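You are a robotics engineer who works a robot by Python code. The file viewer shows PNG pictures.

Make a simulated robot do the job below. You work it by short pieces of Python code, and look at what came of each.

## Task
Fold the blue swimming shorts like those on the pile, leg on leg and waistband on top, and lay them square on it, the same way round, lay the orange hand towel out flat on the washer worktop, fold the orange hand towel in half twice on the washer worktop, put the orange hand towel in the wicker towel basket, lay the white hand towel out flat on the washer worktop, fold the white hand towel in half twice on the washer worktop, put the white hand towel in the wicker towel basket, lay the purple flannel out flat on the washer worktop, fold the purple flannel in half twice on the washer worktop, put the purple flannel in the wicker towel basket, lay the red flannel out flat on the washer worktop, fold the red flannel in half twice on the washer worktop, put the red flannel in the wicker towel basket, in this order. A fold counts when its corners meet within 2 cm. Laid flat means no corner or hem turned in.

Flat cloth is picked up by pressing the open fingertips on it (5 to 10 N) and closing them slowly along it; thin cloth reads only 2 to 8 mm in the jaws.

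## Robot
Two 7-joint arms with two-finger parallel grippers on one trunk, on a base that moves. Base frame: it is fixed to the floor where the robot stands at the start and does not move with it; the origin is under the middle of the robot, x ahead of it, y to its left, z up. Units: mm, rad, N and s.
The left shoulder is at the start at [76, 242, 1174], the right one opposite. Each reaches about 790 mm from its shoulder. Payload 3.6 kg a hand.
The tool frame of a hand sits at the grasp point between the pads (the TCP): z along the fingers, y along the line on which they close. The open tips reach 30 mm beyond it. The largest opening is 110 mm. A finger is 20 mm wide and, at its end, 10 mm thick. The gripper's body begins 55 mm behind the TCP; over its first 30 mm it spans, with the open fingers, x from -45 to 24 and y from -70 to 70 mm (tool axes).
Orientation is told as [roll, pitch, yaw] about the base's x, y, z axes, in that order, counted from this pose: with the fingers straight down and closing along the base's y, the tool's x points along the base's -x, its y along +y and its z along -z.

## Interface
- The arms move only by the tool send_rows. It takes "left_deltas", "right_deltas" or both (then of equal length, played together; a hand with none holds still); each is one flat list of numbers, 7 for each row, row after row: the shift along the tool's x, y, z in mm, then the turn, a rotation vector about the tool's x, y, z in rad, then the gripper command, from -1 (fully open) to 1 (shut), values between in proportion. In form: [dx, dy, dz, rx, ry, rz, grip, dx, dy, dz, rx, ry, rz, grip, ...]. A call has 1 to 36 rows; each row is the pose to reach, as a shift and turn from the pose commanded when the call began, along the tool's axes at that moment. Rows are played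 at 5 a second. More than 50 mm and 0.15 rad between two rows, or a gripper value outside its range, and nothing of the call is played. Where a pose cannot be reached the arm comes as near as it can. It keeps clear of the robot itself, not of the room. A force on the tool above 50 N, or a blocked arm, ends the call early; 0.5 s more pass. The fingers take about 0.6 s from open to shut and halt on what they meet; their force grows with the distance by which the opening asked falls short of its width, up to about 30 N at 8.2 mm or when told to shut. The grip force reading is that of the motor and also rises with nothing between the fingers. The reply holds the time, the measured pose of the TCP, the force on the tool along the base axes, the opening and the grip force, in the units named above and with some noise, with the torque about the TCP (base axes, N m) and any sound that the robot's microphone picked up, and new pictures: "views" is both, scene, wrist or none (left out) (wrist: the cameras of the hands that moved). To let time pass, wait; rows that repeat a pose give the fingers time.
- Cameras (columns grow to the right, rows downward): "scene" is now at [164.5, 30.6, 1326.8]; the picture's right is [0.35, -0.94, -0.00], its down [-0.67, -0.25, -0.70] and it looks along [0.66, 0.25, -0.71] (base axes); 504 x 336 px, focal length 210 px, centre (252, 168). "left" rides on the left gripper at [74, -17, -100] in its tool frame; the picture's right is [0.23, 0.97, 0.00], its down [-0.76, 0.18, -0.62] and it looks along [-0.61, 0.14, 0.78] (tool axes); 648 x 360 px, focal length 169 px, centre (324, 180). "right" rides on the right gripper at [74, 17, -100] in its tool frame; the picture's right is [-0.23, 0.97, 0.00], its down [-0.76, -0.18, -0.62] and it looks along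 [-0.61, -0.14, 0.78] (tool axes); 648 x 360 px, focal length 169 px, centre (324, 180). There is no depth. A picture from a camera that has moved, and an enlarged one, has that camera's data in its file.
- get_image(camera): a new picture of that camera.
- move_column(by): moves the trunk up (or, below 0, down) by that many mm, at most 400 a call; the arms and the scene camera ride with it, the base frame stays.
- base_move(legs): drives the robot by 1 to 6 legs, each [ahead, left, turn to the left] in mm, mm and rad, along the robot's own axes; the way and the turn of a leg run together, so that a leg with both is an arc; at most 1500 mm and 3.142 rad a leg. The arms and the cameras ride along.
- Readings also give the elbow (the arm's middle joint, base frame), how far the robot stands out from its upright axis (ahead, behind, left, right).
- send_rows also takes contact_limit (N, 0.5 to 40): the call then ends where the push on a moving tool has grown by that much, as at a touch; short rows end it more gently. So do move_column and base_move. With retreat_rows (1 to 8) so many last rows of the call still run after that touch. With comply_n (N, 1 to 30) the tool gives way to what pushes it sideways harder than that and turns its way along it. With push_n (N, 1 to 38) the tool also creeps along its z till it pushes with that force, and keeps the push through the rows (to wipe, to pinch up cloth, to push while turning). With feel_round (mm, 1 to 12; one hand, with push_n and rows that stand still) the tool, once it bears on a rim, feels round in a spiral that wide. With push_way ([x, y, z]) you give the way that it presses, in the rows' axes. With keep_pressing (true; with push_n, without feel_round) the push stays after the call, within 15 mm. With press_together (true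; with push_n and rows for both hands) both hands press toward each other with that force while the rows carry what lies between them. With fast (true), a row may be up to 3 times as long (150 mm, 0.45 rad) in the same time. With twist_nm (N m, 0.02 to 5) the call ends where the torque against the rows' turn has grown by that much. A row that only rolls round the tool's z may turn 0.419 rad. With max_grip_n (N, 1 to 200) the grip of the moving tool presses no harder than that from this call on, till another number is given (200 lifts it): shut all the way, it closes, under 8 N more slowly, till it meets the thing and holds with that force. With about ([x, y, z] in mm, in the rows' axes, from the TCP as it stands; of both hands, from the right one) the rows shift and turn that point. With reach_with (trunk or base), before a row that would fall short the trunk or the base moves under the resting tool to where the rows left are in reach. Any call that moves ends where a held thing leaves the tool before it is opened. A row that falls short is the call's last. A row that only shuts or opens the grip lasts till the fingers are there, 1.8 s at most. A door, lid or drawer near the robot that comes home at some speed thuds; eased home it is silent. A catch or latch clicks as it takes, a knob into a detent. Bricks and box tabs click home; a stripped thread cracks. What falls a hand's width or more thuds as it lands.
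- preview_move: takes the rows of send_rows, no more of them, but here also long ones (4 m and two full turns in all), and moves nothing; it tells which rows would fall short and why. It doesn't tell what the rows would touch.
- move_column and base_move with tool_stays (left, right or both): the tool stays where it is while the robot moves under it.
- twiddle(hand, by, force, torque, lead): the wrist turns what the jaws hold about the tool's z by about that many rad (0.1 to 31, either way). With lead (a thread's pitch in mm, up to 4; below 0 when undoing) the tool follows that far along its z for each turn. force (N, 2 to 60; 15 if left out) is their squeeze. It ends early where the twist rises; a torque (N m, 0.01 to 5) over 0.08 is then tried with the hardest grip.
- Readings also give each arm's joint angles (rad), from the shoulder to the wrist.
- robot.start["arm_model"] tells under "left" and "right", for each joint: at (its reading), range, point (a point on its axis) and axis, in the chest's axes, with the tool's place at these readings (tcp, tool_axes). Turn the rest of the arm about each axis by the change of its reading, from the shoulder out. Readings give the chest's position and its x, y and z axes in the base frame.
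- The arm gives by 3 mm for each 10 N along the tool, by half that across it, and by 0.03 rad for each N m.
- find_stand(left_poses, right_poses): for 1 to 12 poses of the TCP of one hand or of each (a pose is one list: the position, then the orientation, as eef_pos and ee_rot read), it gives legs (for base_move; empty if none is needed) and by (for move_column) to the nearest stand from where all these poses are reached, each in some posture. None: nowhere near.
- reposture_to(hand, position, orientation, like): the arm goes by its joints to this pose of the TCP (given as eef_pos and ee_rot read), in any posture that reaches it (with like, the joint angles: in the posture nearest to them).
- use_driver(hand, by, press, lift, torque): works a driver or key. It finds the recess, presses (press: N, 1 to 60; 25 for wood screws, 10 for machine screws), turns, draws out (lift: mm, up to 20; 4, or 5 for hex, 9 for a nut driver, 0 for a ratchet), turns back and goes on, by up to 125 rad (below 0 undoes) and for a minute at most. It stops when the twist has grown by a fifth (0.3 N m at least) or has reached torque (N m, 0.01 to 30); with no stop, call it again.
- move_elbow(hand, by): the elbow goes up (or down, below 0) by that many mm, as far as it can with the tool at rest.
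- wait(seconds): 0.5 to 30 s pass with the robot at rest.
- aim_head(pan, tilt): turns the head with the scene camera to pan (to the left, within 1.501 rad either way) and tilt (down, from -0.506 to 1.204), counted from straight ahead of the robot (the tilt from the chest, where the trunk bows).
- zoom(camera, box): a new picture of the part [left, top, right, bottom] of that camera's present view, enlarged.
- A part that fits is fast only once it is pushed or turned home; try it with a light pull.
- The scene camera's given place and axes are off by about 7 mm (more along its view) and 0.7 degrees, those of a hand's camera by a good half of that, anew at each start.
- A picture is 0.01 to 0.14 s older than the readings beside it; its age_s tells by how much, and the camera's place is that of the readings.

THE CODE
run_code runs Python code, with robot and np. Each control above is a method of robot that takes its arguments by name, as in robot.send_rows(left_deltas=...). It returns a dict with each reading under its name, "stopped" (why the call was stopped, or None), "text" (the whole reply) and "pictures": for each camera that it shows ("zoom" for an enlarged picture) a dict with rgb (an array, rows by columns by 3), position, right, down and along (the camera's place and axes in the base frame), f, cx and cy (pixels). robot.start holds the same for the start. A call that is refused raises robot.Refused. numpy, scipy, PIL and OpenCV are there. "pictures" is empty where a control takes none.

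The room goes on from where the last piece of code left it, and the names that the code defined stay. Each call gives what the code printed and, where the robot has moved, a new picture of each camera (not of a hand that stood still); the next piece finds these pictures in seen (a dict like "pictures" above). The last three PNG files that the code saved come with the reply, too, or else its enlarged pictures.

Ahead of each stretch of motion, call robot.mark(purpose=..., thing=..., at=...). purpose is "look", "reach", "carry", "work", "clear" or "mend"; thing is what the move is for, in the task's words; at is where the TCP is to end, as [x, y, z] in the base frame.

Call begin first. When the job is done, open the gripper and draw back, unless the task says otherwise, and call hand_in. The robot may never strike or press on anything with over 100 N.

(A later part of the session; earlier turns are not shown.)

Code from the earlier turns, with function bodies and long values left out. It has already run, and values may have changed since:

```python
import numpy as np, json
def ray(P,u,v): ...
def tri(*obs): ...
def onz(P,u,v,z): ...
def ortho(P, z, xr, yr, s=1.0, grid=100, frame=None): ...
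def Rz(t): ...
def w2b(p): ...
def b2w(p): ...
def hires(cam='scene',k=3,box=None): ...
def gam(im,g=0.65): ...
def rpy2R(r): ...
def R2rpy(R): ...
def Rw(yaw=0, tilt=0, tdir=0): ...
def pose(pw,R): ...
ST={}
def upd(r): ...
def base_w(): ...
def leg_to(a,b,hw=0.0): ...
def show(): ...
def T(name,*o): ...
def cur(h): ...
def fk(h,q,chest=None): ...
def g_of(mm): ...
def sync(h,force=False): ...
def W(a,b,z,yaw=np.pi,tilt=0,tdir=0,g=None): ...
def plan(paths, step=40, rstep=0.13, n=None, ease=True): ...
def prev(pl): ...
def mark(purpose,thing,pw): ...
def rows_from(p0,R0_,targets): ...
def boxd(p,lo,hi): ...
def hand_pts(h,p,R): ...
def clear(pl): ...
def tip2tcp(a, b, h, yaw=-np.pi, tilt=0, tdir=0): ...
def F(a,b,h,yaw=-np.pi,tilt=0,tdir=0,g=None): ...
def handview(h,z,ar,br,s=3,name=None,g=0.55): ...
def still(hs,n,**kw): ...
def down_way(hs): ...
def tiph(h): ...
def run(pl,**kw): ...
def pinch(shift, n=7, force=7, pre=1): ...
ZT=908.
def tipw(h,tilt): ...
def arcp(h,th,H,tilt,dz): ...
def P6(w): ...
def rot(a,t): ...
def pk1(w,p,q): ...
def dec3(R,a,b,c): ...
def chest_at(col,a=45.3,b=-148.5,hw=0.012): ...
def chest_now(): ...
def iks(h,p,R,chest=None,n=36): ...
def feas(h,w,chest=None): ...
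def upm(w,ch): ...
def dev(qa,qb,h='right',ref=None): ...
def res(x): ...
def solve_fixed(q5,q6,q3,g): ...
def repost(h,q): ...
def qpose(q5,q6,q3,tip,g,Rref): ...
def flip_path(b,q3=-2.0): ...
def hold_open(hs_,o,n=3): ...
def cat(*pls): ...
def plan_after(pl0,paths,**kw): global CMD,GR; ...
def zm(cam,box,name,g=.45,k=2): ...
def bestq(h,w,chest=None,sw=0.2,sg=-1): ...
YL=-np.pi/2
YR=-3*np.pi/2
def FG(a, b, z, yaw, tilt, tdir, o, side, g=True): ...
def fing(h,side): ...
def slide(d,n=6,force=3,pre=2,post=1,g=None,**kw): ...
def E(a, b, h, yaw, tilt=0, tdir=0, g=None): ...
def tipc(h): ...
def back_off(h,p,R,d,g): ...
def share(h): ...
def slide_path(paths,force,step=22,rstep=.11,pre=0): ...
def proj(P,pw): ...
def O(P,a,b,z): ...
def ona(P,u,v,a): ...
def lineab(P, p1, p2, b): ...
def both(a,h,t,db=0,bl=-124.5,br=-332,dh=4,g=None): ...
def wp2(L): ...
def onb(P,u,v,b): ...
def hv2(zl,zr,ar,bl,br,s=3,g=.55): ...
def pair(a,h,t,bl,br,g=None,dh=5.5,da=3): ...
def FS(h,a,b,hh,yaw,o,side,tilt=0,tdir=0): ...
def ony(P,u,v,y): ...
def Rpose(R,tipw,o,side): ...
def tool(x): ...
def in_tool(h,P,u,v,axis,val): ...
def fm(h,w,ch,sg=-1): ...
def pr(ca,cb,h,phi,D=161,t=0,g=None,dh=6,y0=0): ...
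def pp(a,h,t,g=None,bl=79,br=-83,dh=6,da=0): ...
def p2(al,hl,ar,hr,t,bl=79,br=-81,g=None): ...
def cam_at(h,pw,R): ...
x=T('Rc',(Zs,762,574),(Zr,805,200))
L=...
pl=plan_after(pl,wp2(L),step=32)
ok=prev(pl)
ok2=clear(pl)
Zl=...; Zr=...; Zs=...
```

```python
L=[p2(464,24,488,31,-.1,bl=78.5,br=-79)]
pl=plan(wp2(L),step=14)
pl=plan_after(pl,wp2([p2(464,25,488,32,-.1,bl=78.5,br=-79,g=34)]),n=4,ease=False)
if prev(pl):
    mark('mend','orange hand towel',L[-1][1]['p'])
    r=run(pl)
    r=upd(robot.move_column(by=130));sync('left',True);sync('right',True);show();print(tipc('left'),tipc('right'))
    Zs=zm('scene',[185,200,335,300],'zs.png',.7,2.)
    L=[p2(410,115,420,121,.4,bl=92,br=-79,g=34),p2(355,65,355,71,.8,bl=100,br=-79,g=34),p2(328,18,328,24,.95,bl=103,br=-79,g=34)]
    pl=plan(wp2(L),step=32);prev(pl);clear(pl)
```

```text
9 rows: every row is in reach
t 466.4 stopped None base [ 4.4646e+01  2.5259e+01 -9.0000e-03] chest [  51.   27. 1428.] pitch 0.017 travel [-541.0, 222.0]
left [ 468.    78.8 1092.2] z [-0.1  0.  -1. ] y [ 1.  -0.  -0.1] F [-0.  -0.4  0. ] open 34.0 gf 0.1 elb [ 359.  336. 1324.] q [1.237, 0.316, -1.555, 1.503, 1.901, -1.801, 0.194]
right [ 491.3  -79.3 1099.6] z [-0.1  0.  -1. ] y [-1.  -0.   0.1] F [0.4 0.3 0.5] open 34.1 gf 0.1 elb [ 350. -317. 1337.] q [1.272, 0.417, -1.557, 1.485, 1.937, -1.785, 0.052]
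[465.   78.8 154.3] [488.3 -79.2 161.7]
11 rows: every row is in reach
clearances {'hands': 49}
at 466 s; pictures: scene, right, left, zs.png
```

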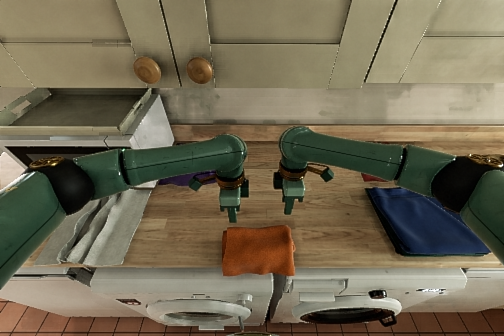

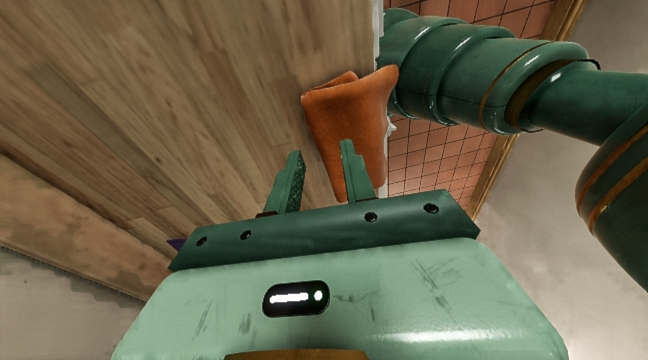

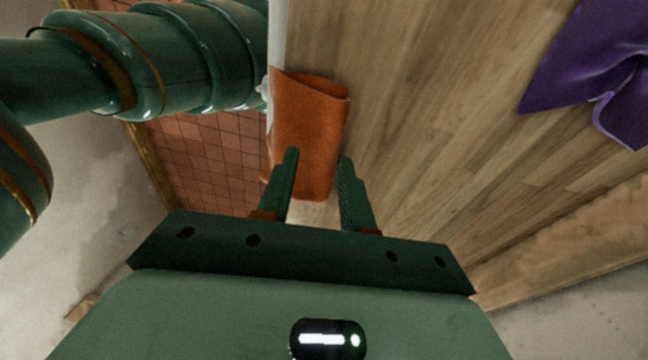

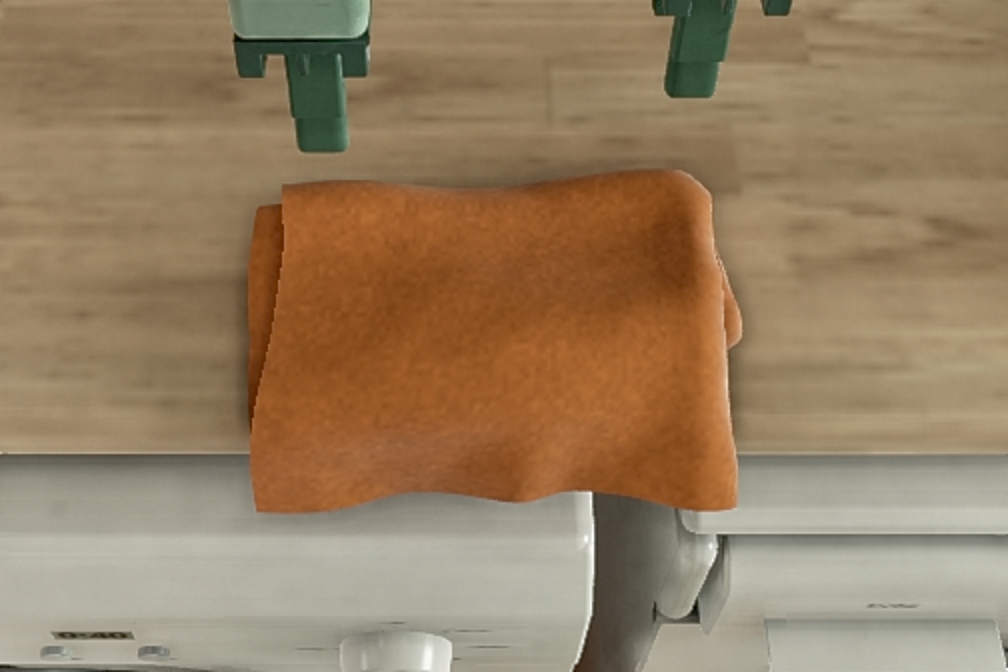

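```python
xl=T('Lc',(Zs,257,511),(seen['left'],271,65));xr=T('Rc',(Zs,736,508),(seen['right'],398,67));print(xl[2]-ZT,xr[2]-ZT)
bl=xl[1]-16;br=xr[1]+16
L=[p2(410,115,420,121,.4,bl=92,br=br,g=34),p2(355,65,355,71,.8,bl=bl,br=br,g=34),p2(326,14,326,20,.95,bl=bl,br=br,g=34)]
pl=plan(wp2(L),step=32)
if prev(pl) and clear(pl):
    mark('reach','orange hand towel',E(381,br,11,YR,.95,0)['p'])
    r=run(pl);show();print(tipc('left'),tipc('right'))
    Zr=zm('right',[190,50,450,220],'zr.png',.6,1.6)
    Zl=zm('left',[200,50,460,220],'zl.png',.55,1.6)
    Zs=zm('scene',[185,210,335,310],'zs.png',.7,2.)
```

```text
Lc [358. 112. 895.] [0.9 0.9]
Rc [ 353. -102.  908.] [0.7 0.7]
-13.200000000000045 0.5
11 rows: every row is in reach
clearances {'hands': 51}
t 469.8 stopped None base [ 4.4646e+01  2.5259e+01 -9.0000e-03] chest [  50.   27. 1428.] pitch 0.017 travel [-541.0, 222.0]
left [301.1  95.7 939.4] z [ 0.81  0.01 -0.58] y [0.58 0.   0.81] F [ 0.4 -0.2  0. ] open 34.0 gf 0.0 elb [ 245.  336. 1176.] q [0.672, 0.3, -2.136, 1.785, 0.307, -2.089, 1.258]
right [300.  -86.4 946.9] z [ 0.81  0.   -0.58] y [-0.58  0.   -0.81] F [0.6 0.  0.7] open 34.1 gf 0.0 elb [ 221. -337. 1183.] q [0.623, 0.48, -2.065, 1.892, 0.119, -1.972, 1.122]
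[325.5  95.9  13.9] [324.4 -86.3  21.4]
at 470 s; pictures: scene, right, left, zr.png, zl.png, zs.png
```

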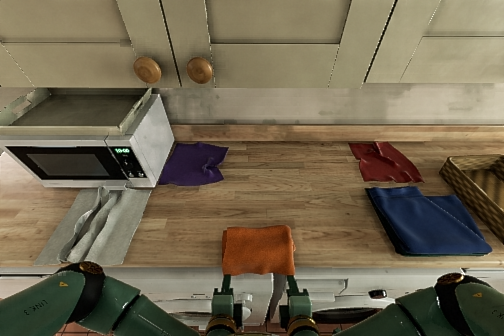

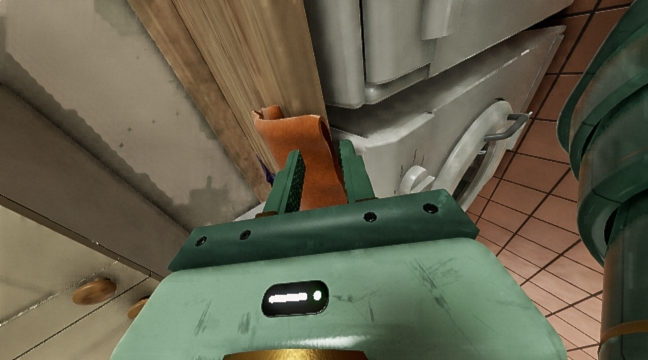

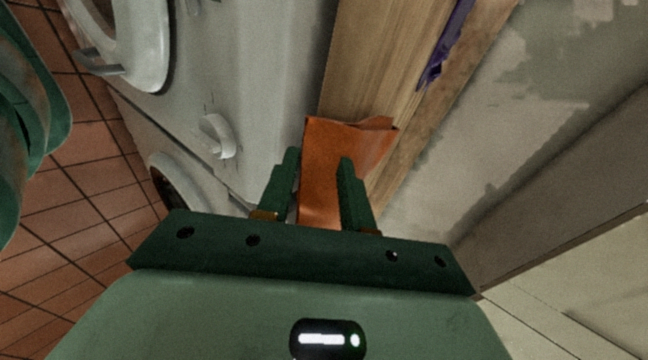

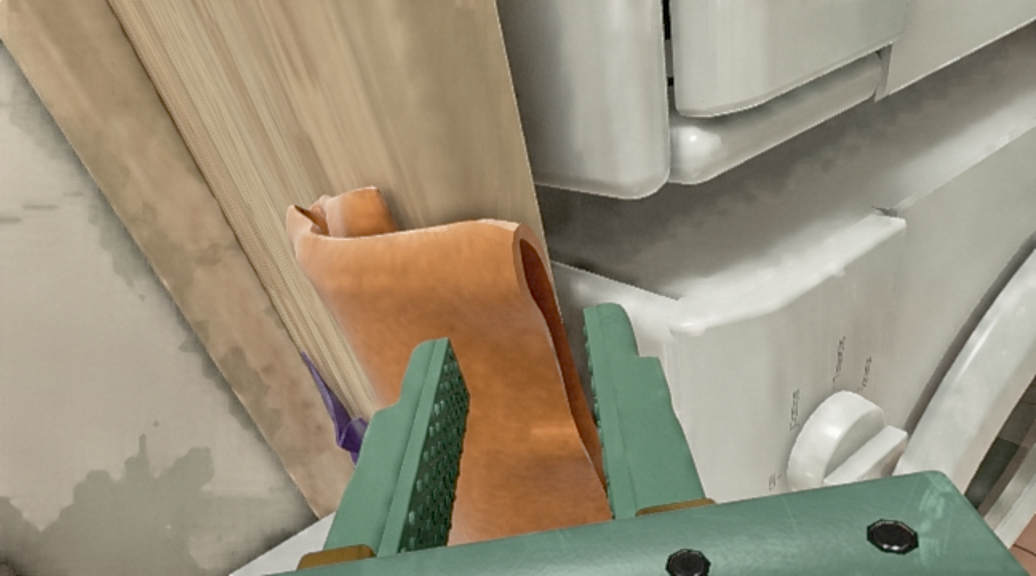

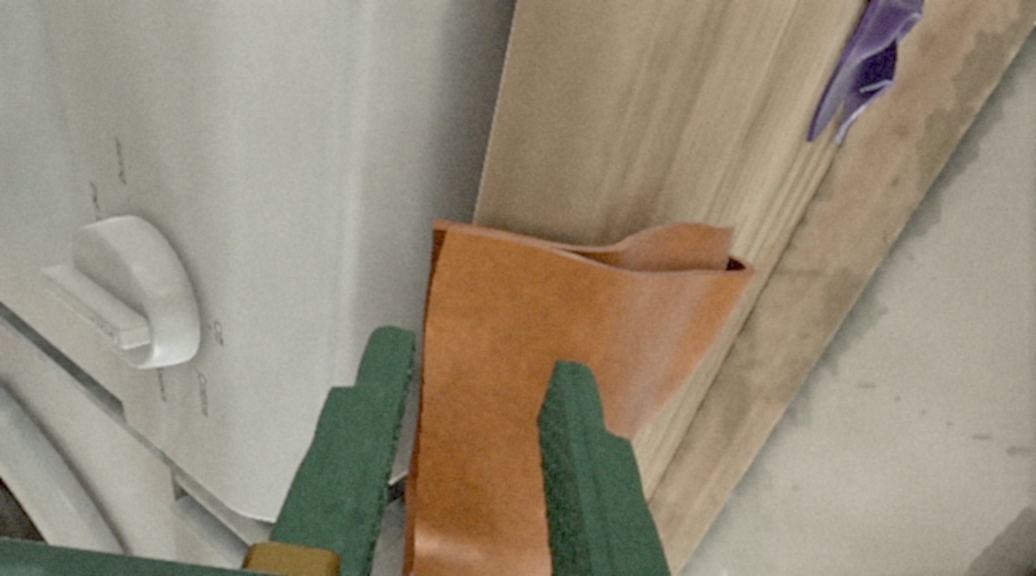

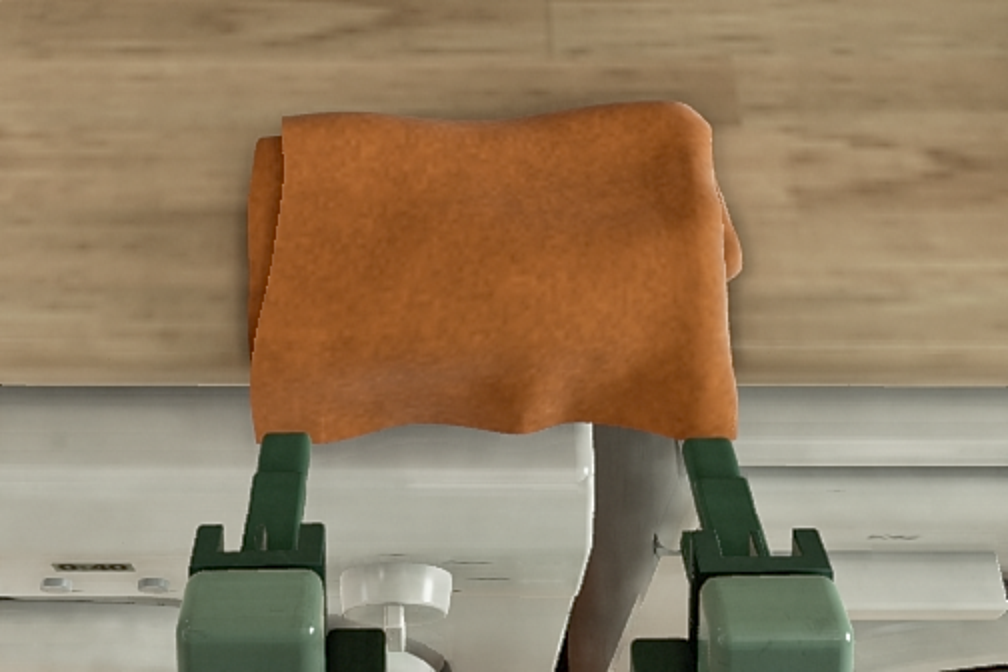

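```python
x=T('washer corner',(Zs,586,472),(Zr,692,328));print(x[2]-ZT)
print(onb(Zr,552,260,x[1])-[0,0,ZT],onb(Zr,680,298,x[1])-[0,0,ZT])
x=T('Lc',(Zs,257,441),(Zl,441,224));print(x[2]-ZT)
x=T('Rc',(Zs,737,436),(Zr,524,226));print(x[2]-ZT)
print([onb(Zr,u,v,-101)-[0,0,ZT] for u,v in [(524,226),(480,220),(400,232),(330,238)]],[onb(Zr,u,v,-90)-[0,0,ZT] for u,v in [(517,260),(548,262)]])
```

```text
washer corner [360. -40. 837.] [1.6 1.6]
-71.0
[474.2 -39.6 -86.9] [379.5 -39.6 -87.1]
Lc [362. 111. 873.] [5.5 5.5]
-35.10000000000002
Rc [ 358. -105.  902.] [1.5 1.5]
-6.0
[array([ 372.7, -101. ,  -13.9]), array([ 396.4, -101. ,  -11.1]), array([ 422. , -101. ,    9.4]), array([ 453.1, -101. ,   27.2])] [array([377. , -90. , -10.6]), array([364.4, -90. , -14.6])]
at 470 s; pictures: none, as the robot has not moved
```

```python
t=.95
L=[p2(350,-8,350,0,t,bl=96,br=-87,g=58),p2(371,-12,371,-3,t,bl=96,br=-87,g=60),p2(382,-8,382,1,t,bl=96,br=-87,g=58)]
pl=plan(wp2(L),step=14)
ok=prev(pl)
if ok:
    r=run(pl);show();print(tipc('left'),tipc('right'))
    Zr=zm('right',[190,50,450,220],'zr.png',.6,1.6)
    Zl=zm('left',[200,50,460,220],'zl.png',.55,1.6)
```

```text
7 rows: every row is in reach
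t 471.8 stopped None base [ 4.4646e+01  2.5259e+01 -9.0000e-03] chest [  50.   27. 1428.] pitch 0.017 travel [-541.0, 222.0]
left [357.3  95.9 917.7] z [ 0.81  0.01 -0.58] y [0.58 0.   0.81] F [-0.2 -0.5  0. ] open 59.0 gf 0.0 elb [ 273.  322. 1194.] q [0.782, 0.251, -2.175, 1.628, 0.305, -1.866, 1.223]
right [356.1 -87.  927.9] z [ 0.81  0.   -0.58] y [-0.58  0.   -0.81] F [0.3 0.3 0.1] open 59.0 gf 0.1 elb [ 250. -325. 1197.] q [0.733, 0.436, -2.082, 1.747, 0.134, -1.78, 1.094]
[381.7  96.1  -7.8] [380.5 -86.9   2.4]
at 472 s; pictures: scene, right, left, zr.png, zl.png
```

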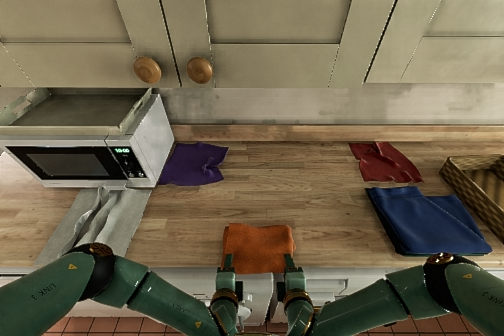

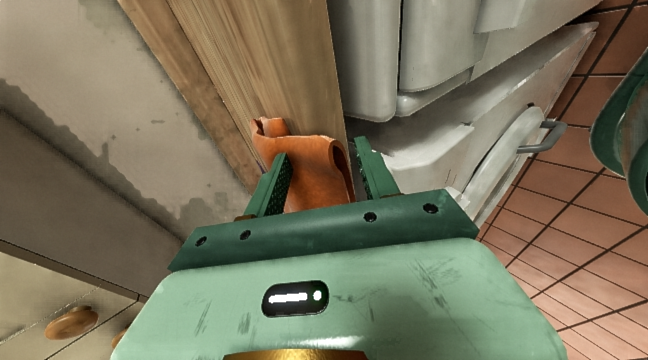

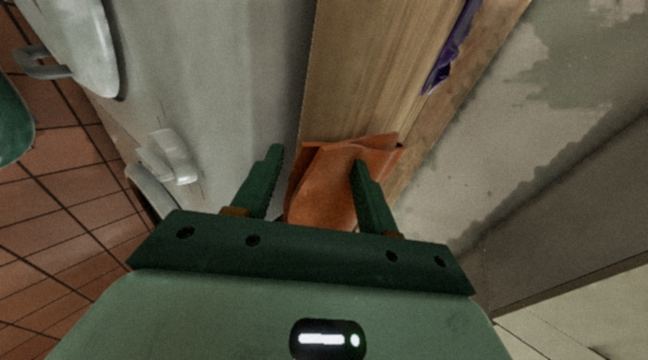

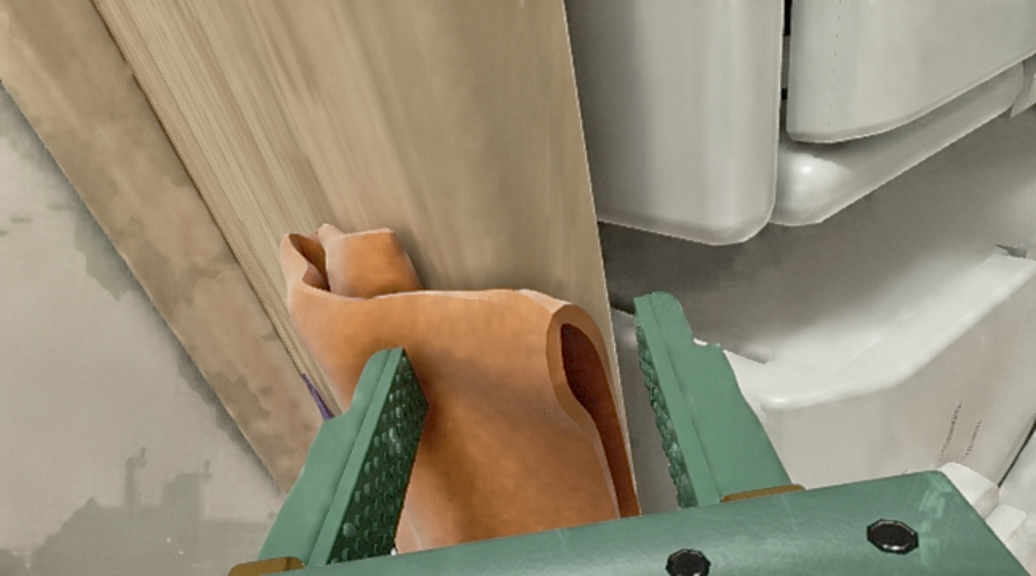

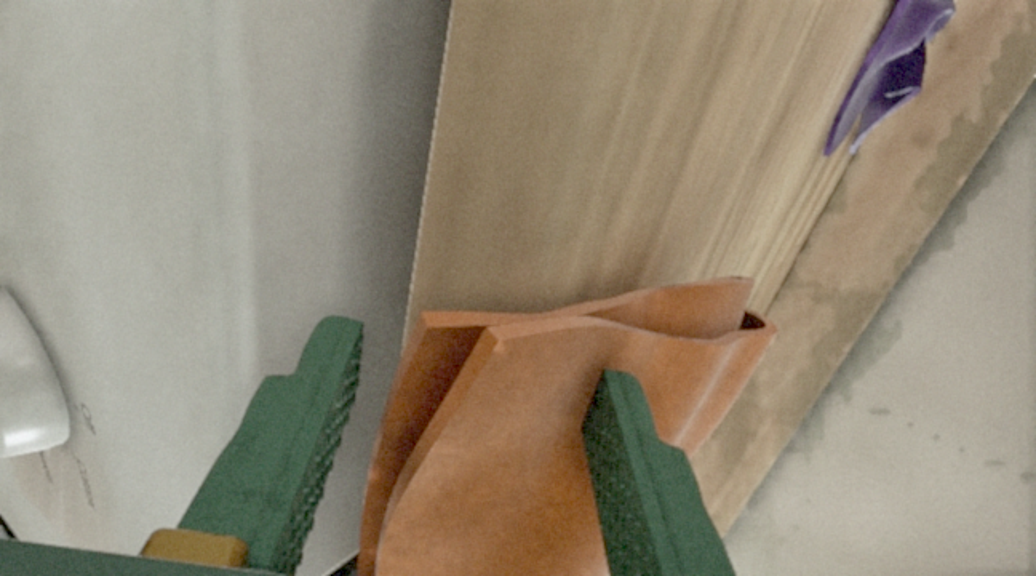

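```python
for x in (10,16,22):
    print(x,'top',in_tool('left',Zl,494,333,0,x),'bot',in_tool('left',Zl,425,314,0,x),'tips',in_tool('left',Zl,362,322,0,10)[0],in_tool('left',Zl,603,372,0,10)[0])
    print(x,'R',in_tool('right',Zr,562,305,0,x),'tips',in_tool('right',Zr,403,350,0,10)[0],in_tool('right',Zr,636,298,0,10)[0])
Zs=zm('scene',[205,235,265,275],'zs.png',.7,2.)
Zs2=zm('scene',[200,210,320,290],'zs2.png',.7,2.)
```

```text
10 top (array([10. , -3.8, 21.4]), array([372.5, 106.1,  -5.8])) bot (array([ 10. , -20.4,  23.6]), array([364.6, 106.1, -20.6])) tips [ 10.  -33.2  13.8] [10.  22.1 13.7]
10 R (array([10. ,  9.5, 36.8]), array([380.5, -96.8,  -9.2])) tips [ 10.  -32.4  30.6] [10.  27.7 31.9]
16 top (array([16. , -5.1,  9.9]), array([ 3.623e+02,  1.120e+02, -1.000e-01])) bot (array([ 16. , -20.1,  11.9]), array([355.2, 112. , -13.5])) tips [ 10.  -33.2  13.8] [10.  22.1 13.7]
16 R (array([16. , 10.2, 24. ]), array([ 369.8, -102.9,   -2.4])) tips [ 10.  -32.4  30.6] [10.  27.7 31.9]
22 top (array([22. , -6.4, -1.6]), array([352.1, 117.9,   5.6])) bot (array([ 22. , -19.8,   0.1]), array([345.7, 117.9,  -6.4])) tips [ 10.  -33.2  13.8] [10.  22.1 13.7]
22 R (array([22. , 10.8, 11.3]), array([ 359. , -108.9,    4.5])) tips [ 10.  -32.4  30.6] [10.  27.7 31.9]
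at 472 s; pictures: zs.png, zs2.png
```

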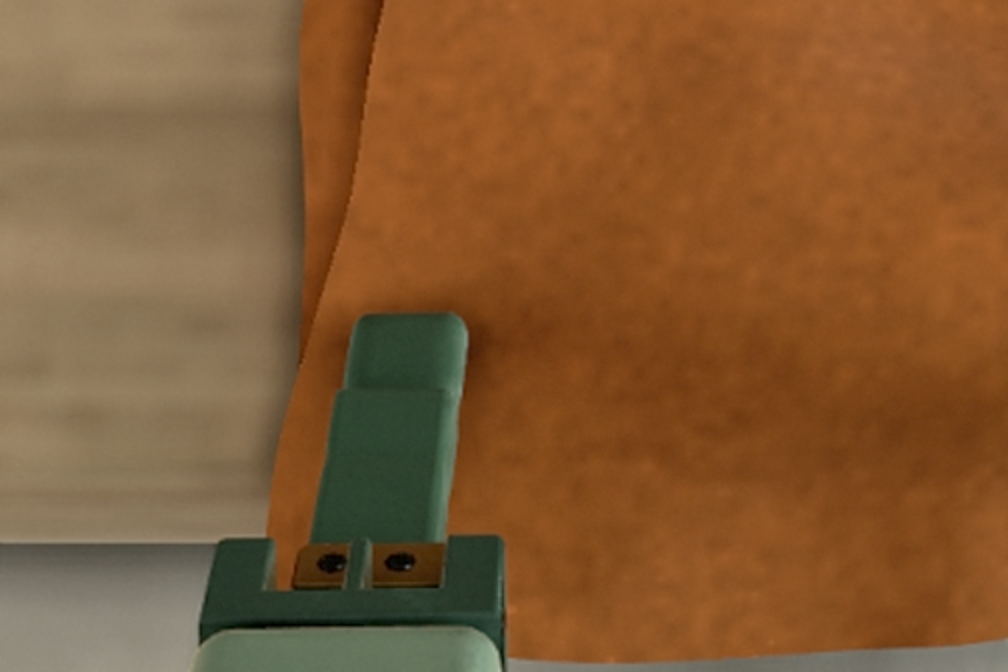

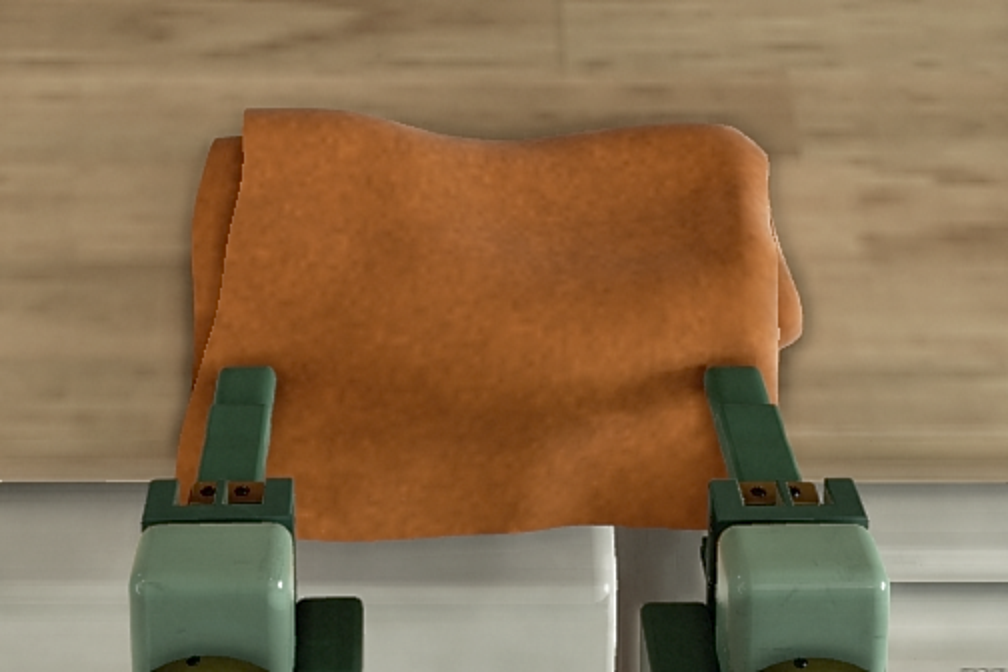

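```python
L=[p2(377,-4.5,378,5,t,bl=96,br=-87,g=44)]
pl=plan(wp2(L),n=3,ease=False)
r=run(pl);print(tipc('left'),tipc('right'))
Zr=zm('right',[190,50,450,220],'zr.png',.6,1.6)
Zl=zm('left',[200,50,460,220],'zl.png',.55,1.6)
```

```text
[376.1  96.1  -4.3] [377.  -87.1   5.8]
at 473 s; pictures: scene, right, left, zr.png, zl.png
```

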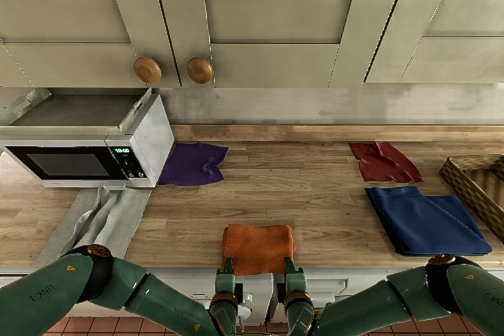

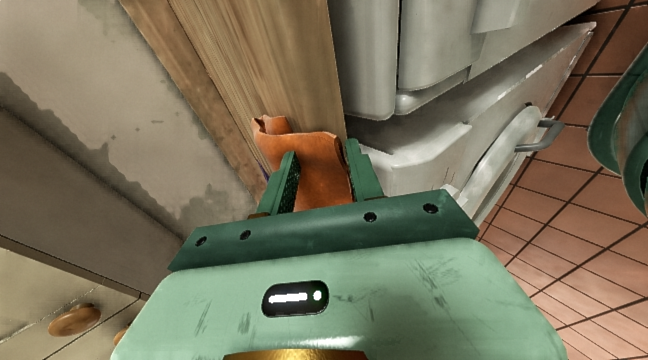

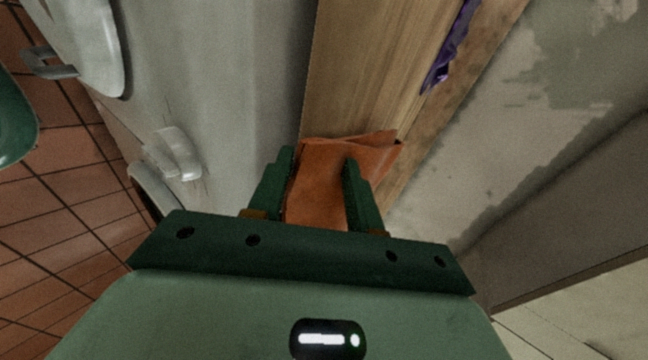

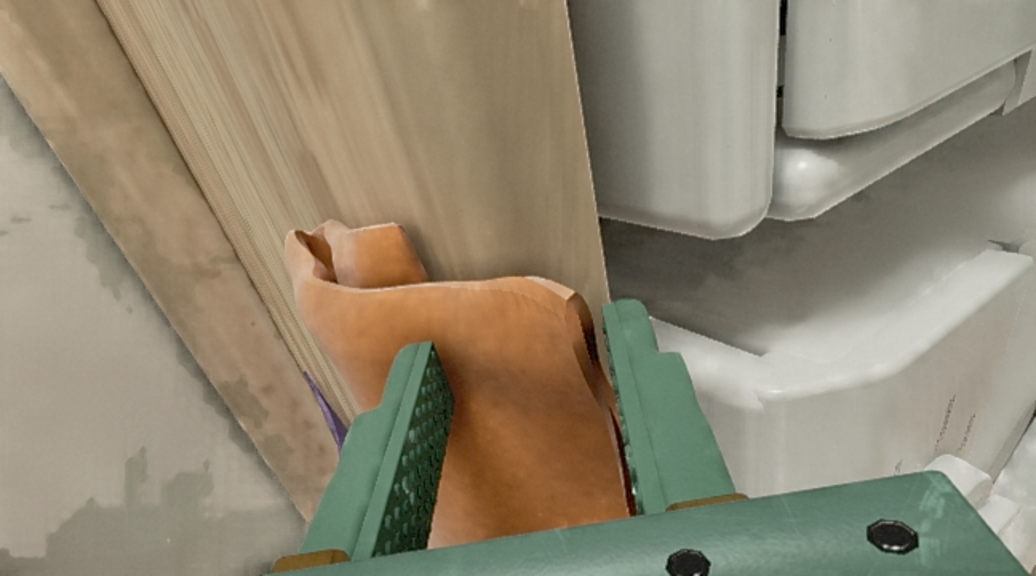

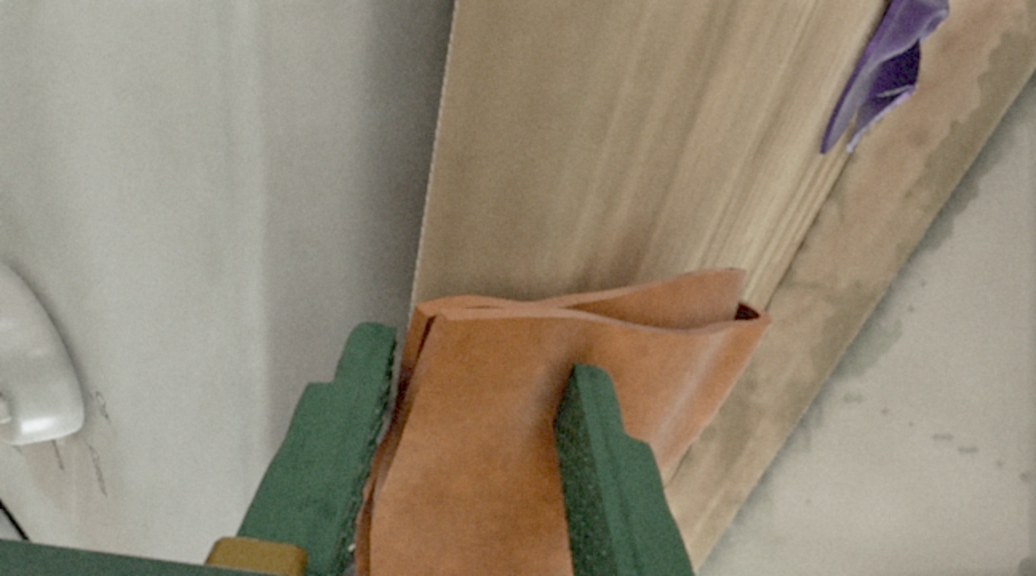

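```python
L=[p2(380,1,381,10,t,bl=96,br=-87,g=44),p2(386,2,387,11,t,bl=96,br=-87,g=44),p2(386,9,388,18,t,bl=96,br=-87,g=27),p2(386,17,388,25,t,bl=96,br=-87,g=10),p2(386,18,388,26,t,bl=96,br=-87,g=0)]
pl={h:[(w2b(w['p']),Rw(w['yaw'],w['tilt'],w['tdir']),w['g']) for w in v] for h,v in wp2([L[0],L[1],L[1],L[2],L[3],L[4],L[4]]).items()}
r=run(pl);show();print(tipc('left'),tipc('right'))
Zr=zm('right',[190,50,450,220],'zr.png',.6,1.6)
Zl=zm('left',[200,50,460,220],'zl.png',.55,1.6)
```

```text
t 474.8 stopped None base [ 4.4646e+01  2.5259e+01 -9.0000e-03] chest [  50.   27. 1428.] pitch 0.017 travel [-541.0, 222.0]
left [361.3  96.1 943.4] z [ 0.81  0.01 -0.58] y [0.58 0.   0.81] F [ 0.3 -0.5 -0.1] open 8.1 gf 15.8 elb [ 278.  334. 1201.] q [0.803, 0.295, -2.129, 1.731, 0.333, -1.922, 1.185]
right [362.6 -87.  952.4] z [ 0.81  0.   -0.58] y [-0.58  0.   -0.81] F [0.3 0.6 0.3] open 5.0 gf 30.6 elb [ 256. -334. 1208.] q [0.773, 0.469, -2.065, 1.841, 0.182, -1.82, 1.066]
[385.8  96.3  18. ] [386.9 -86.9  26.9]
at 475 s; pictures: scene, right, left, zr.png, zl.png
```

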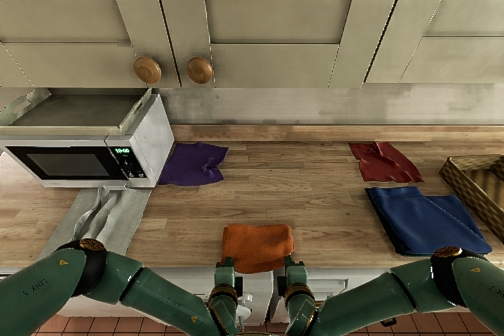

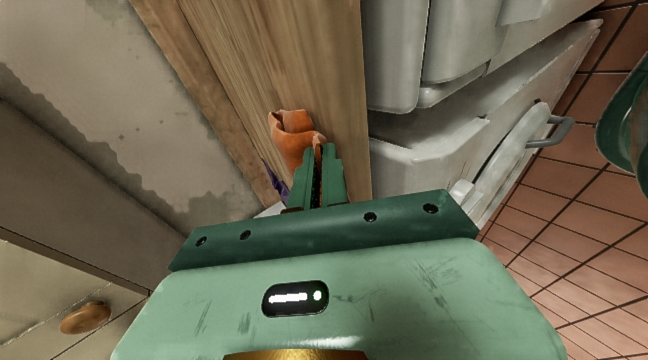

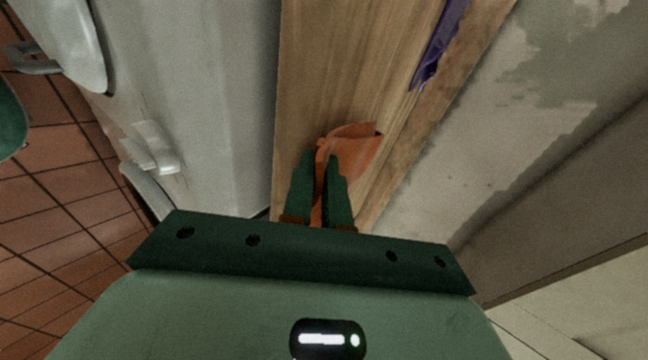

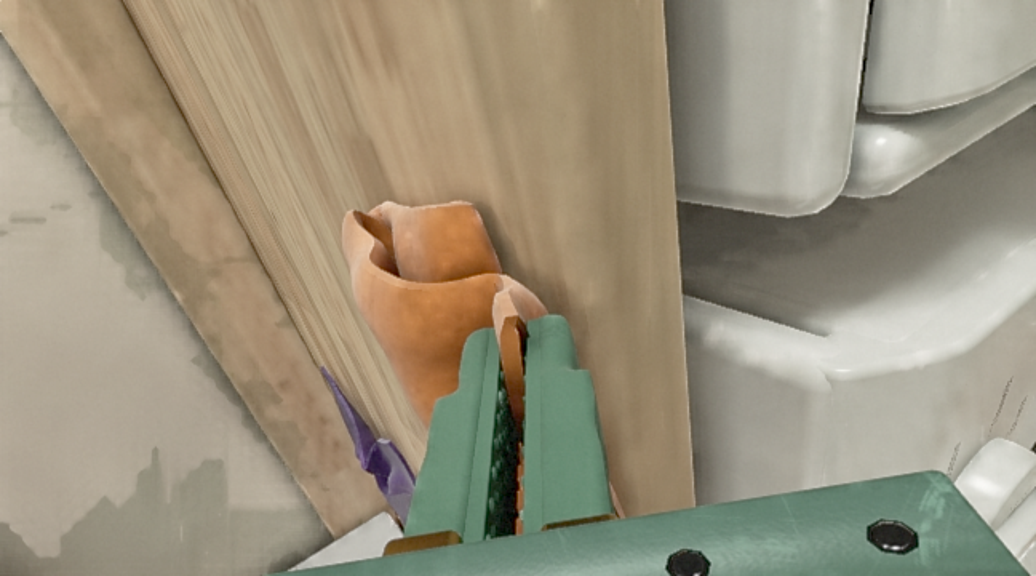

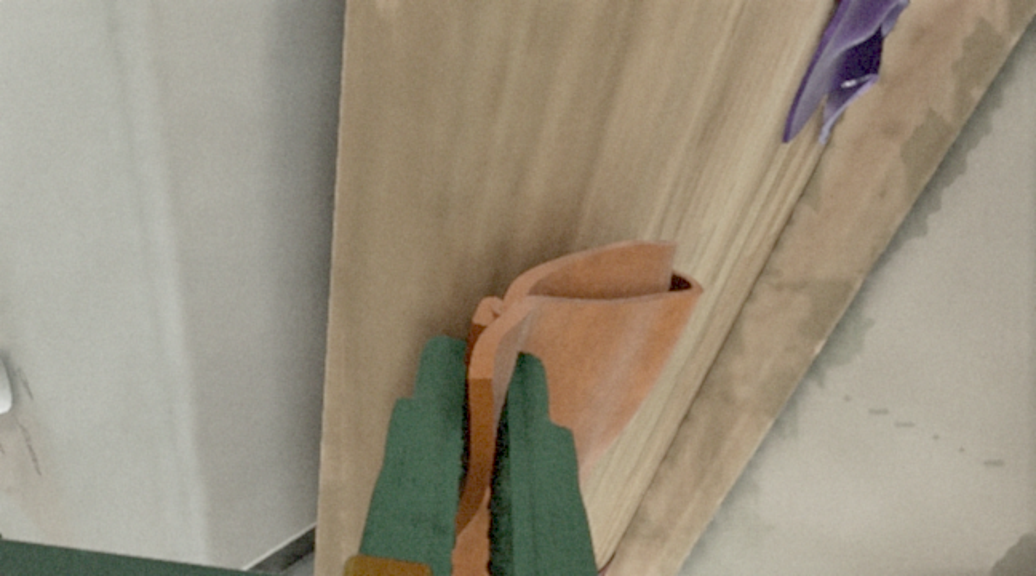

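```python
Zl=zm('left',[280,120,370,180],'zl.png',.5,1.7)
Zr=zm('right',[275,115,365,175],'zr.png',.6,1.7)
Zs=zm('scene',[200,210,320,290],'zs.png',.7,2.)
```

```text
at 475 s; pictures: zl.png, zr.png, zs.png
```

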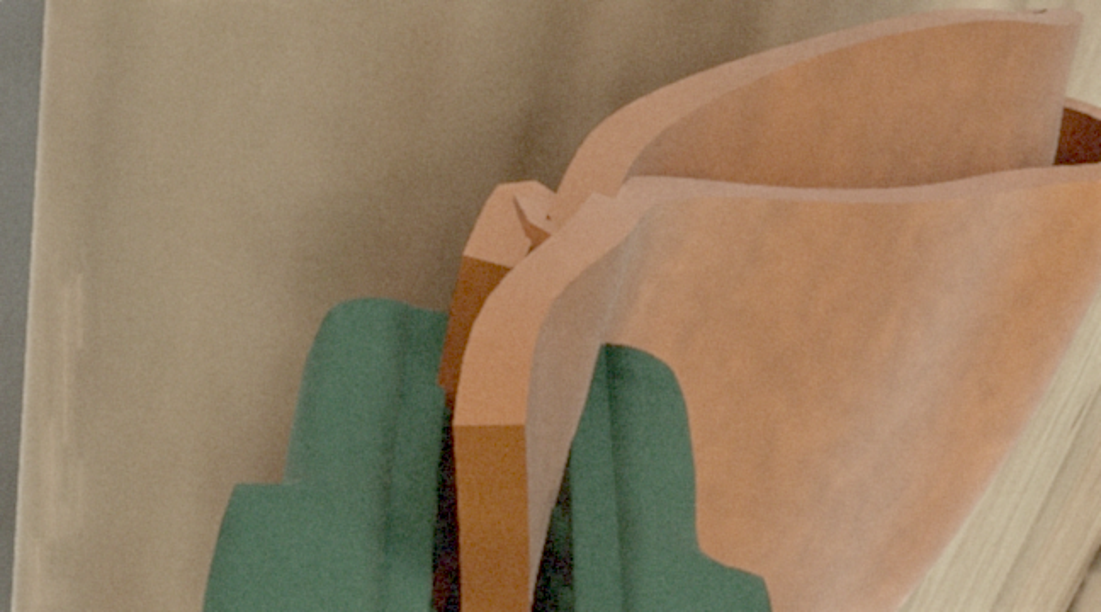

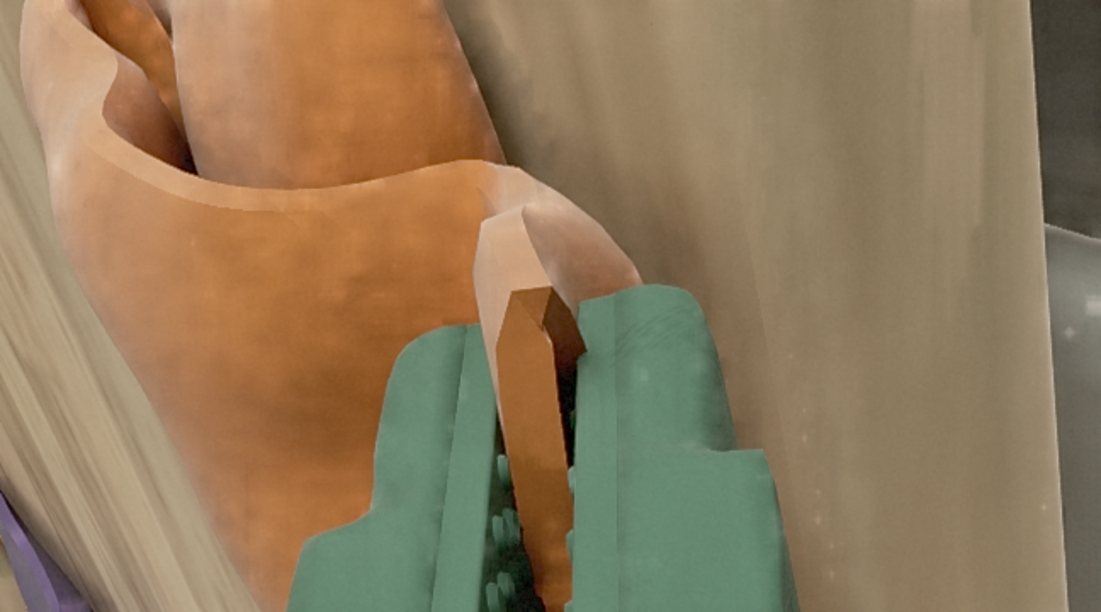

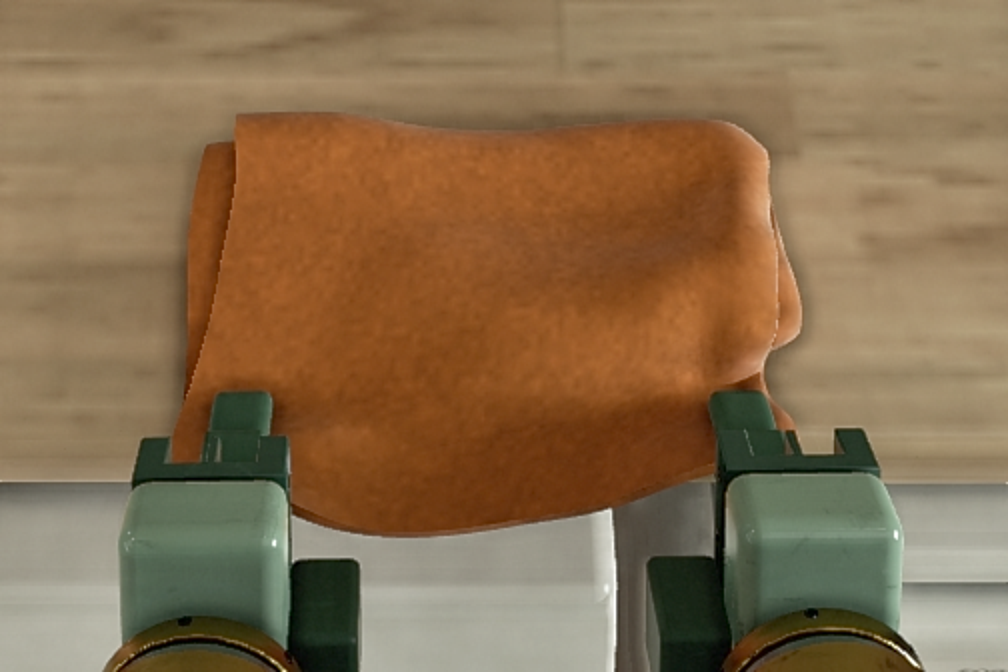

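```python
def LF(a,h,o,b=96,t=.95,yaw=YL):
    # pose from the LOWER fingertip position
    return E(a+o/2*np.cos(t),b,h+o/2*np.sin(t),yaw,t,0,o)
mark('mend','orange hand towel',E(381,96,8,YL,.95,0)['p'])
pl=plan({'left':[E(371,96,10,YL,.95,0)]},n=2,ease=False)
pl=plan_after(pl,{'left':[LF(362,-4,34),LF(358,-25,62),LF(362,-42,90),LF(376,-44,94)]},step=14)
if prev(pl):
    r=run(pl);print(tipc('left'),ST['left_opening'],fing('left',-1)-[0,0,ZT],fing('left',1)-[0,0,ZT])
    Zl=zm('left',[200,50,460,220],'zl.png',.55,1.6)
    Zs=zm('scene',[200,210,320,290],'zs.png',.7,2.)
```

```text
7 rows: every row is in reach
[403.   96.1  -5. ] 94.5 [375.3  96.  -43.4] [430.6  96.1  33.3]
at 477 s; pictures: scene, left, zl.png, zs.png
```

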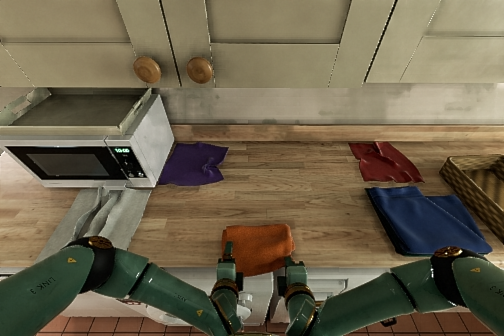

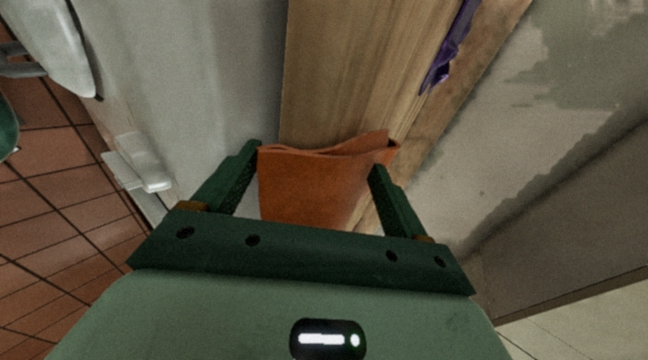

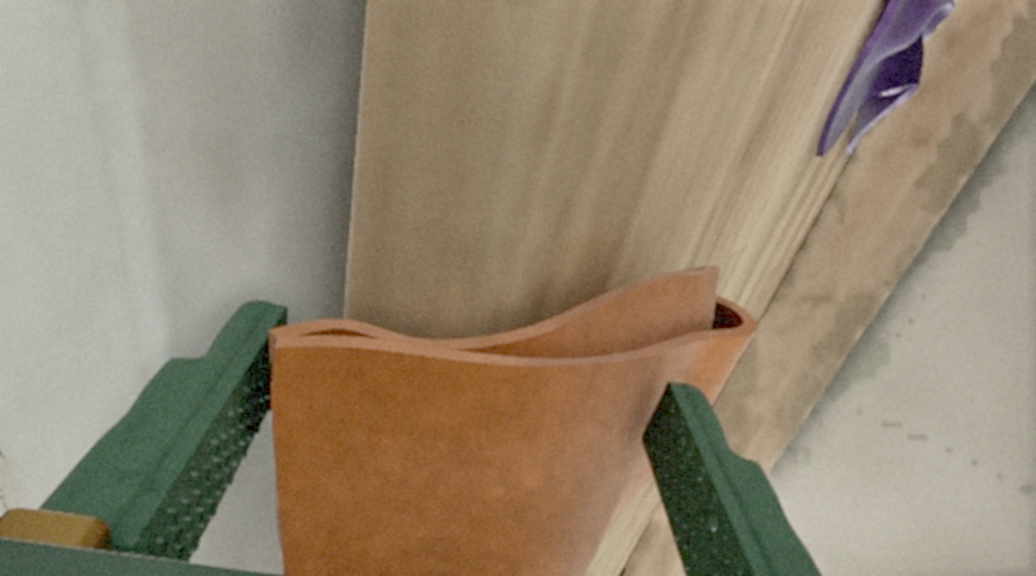

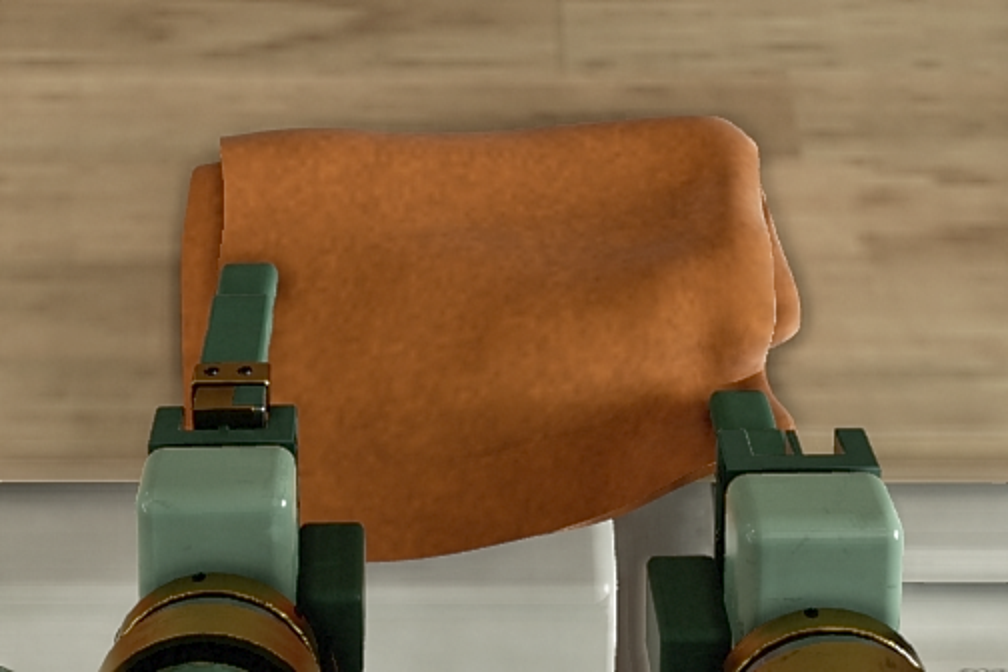

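```python
for x in (10,16,22): print(x,in_tool('left',Zl,277,340,0,x),in_tool('left',Zl,345,322,0,x))
print('tips',in_tool('left',Zl,287,308,0,10),in_tool('left',Zl,669,384,0,10))
Zl=zm('left',[225,125,315,185],'zl.png',.5,1.7)
```

```text
10 (array([ 10. , -47. ,   0.3]), array([351.3, 105.8, -25.8])) (array([ 10. , -36.4,  12.6]), array([367.5, 105.9, -24.4]))
16 (array([ 16. , -44.2,  -9.2]), array([345.2, 111.7, -17.9])) (array([ 16. , -34.6,   2. ]), array([359.9, 111.8, -16.7]))
22 (array([ 22. , -41.3, -18.7]), array([339.2, 117.6, -10. ])) (array([ 22. , -32.8,  -8.7]), array([352.3, 117.7,  -8.9]))
tips (array([ 10. , -48.8,  13.5]), array([361. , 105.9, -35. ])) (array([10. , 38.6, 14.7]), array([413.1, 106. ,  35.3]))
at 477 s; pictures: zl.png
```

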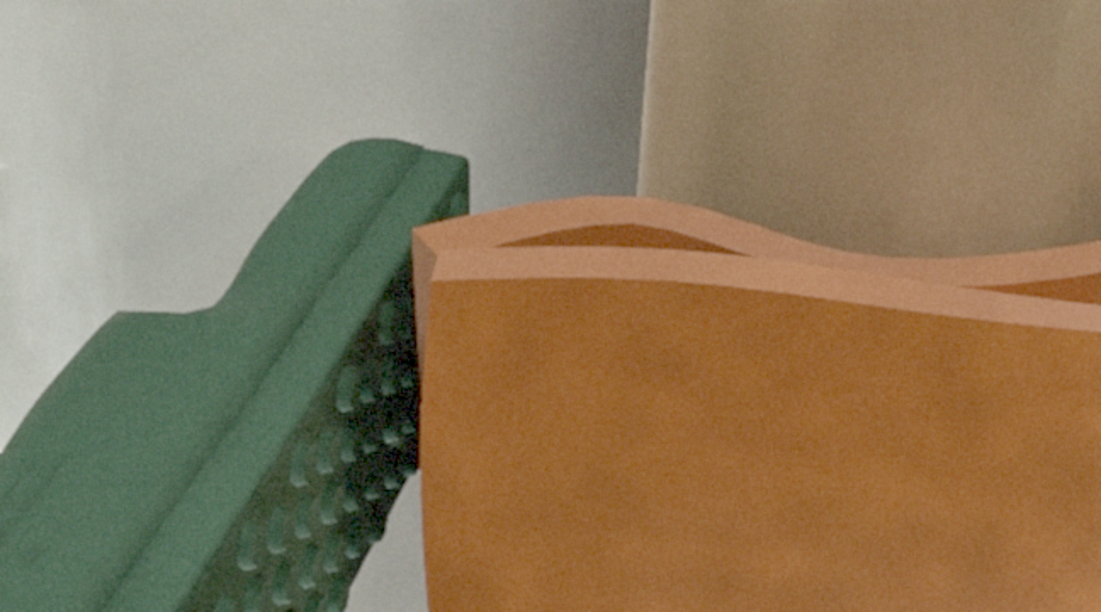

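```python
pl=plan({'left':[LF(369,-29,76),LF(364,-11,44),LF(366,5,18),LF(367,8,5)]},step=9)
p,R,g=pl['left'][-1];pl['left']+=[(p,R,1.0)]*2
mark('reach','orange hand towel',E(369,96,10,YL,.95,0)['p'])
if prev(pl):
    r=run(pl);show();print(tipc('left'))
    Zl=zm('left',[270,110,390,190],'zl.png',.5,1.7)
    Zs=zm('scene',[200,210,320,290],'zs.png',.7,2.)
```

```text
9 rows: every row is in reach
t 483.6 stopped None base [ 4.4646e+01  2.5259e+01 -9.0000e-03] chest [  50.   27. 1428.] pitch 0.017 travel [-541.0, 222.0]
left [343.5  95.8 935.9] z [ 0.81  0.01 -0.58] y [0.58 0.   0.81] F [ 0.8 -0.2  0.3] open 6.8 gf 7.0 elb [ 269.  332. 1193.] q [0.766, 0.286, -2.145, 1.726, 0.321, -1.955, 1.218]
right [362.5 -87.  952.4] z [ 0.81  0.   -0.58] y [-0.58  0.   -0.81] F [0.4 0.3 0.2] open 5.0 gf 29.5 elb [ 256. -335. 1208.] q [0.773, 0.468, -2.065, 1.841, 0.182, -1.82, 1.066]
[367.9  95.9  10.4]
at 484 s; pictures: scene, left, zl.png, zs.png
```

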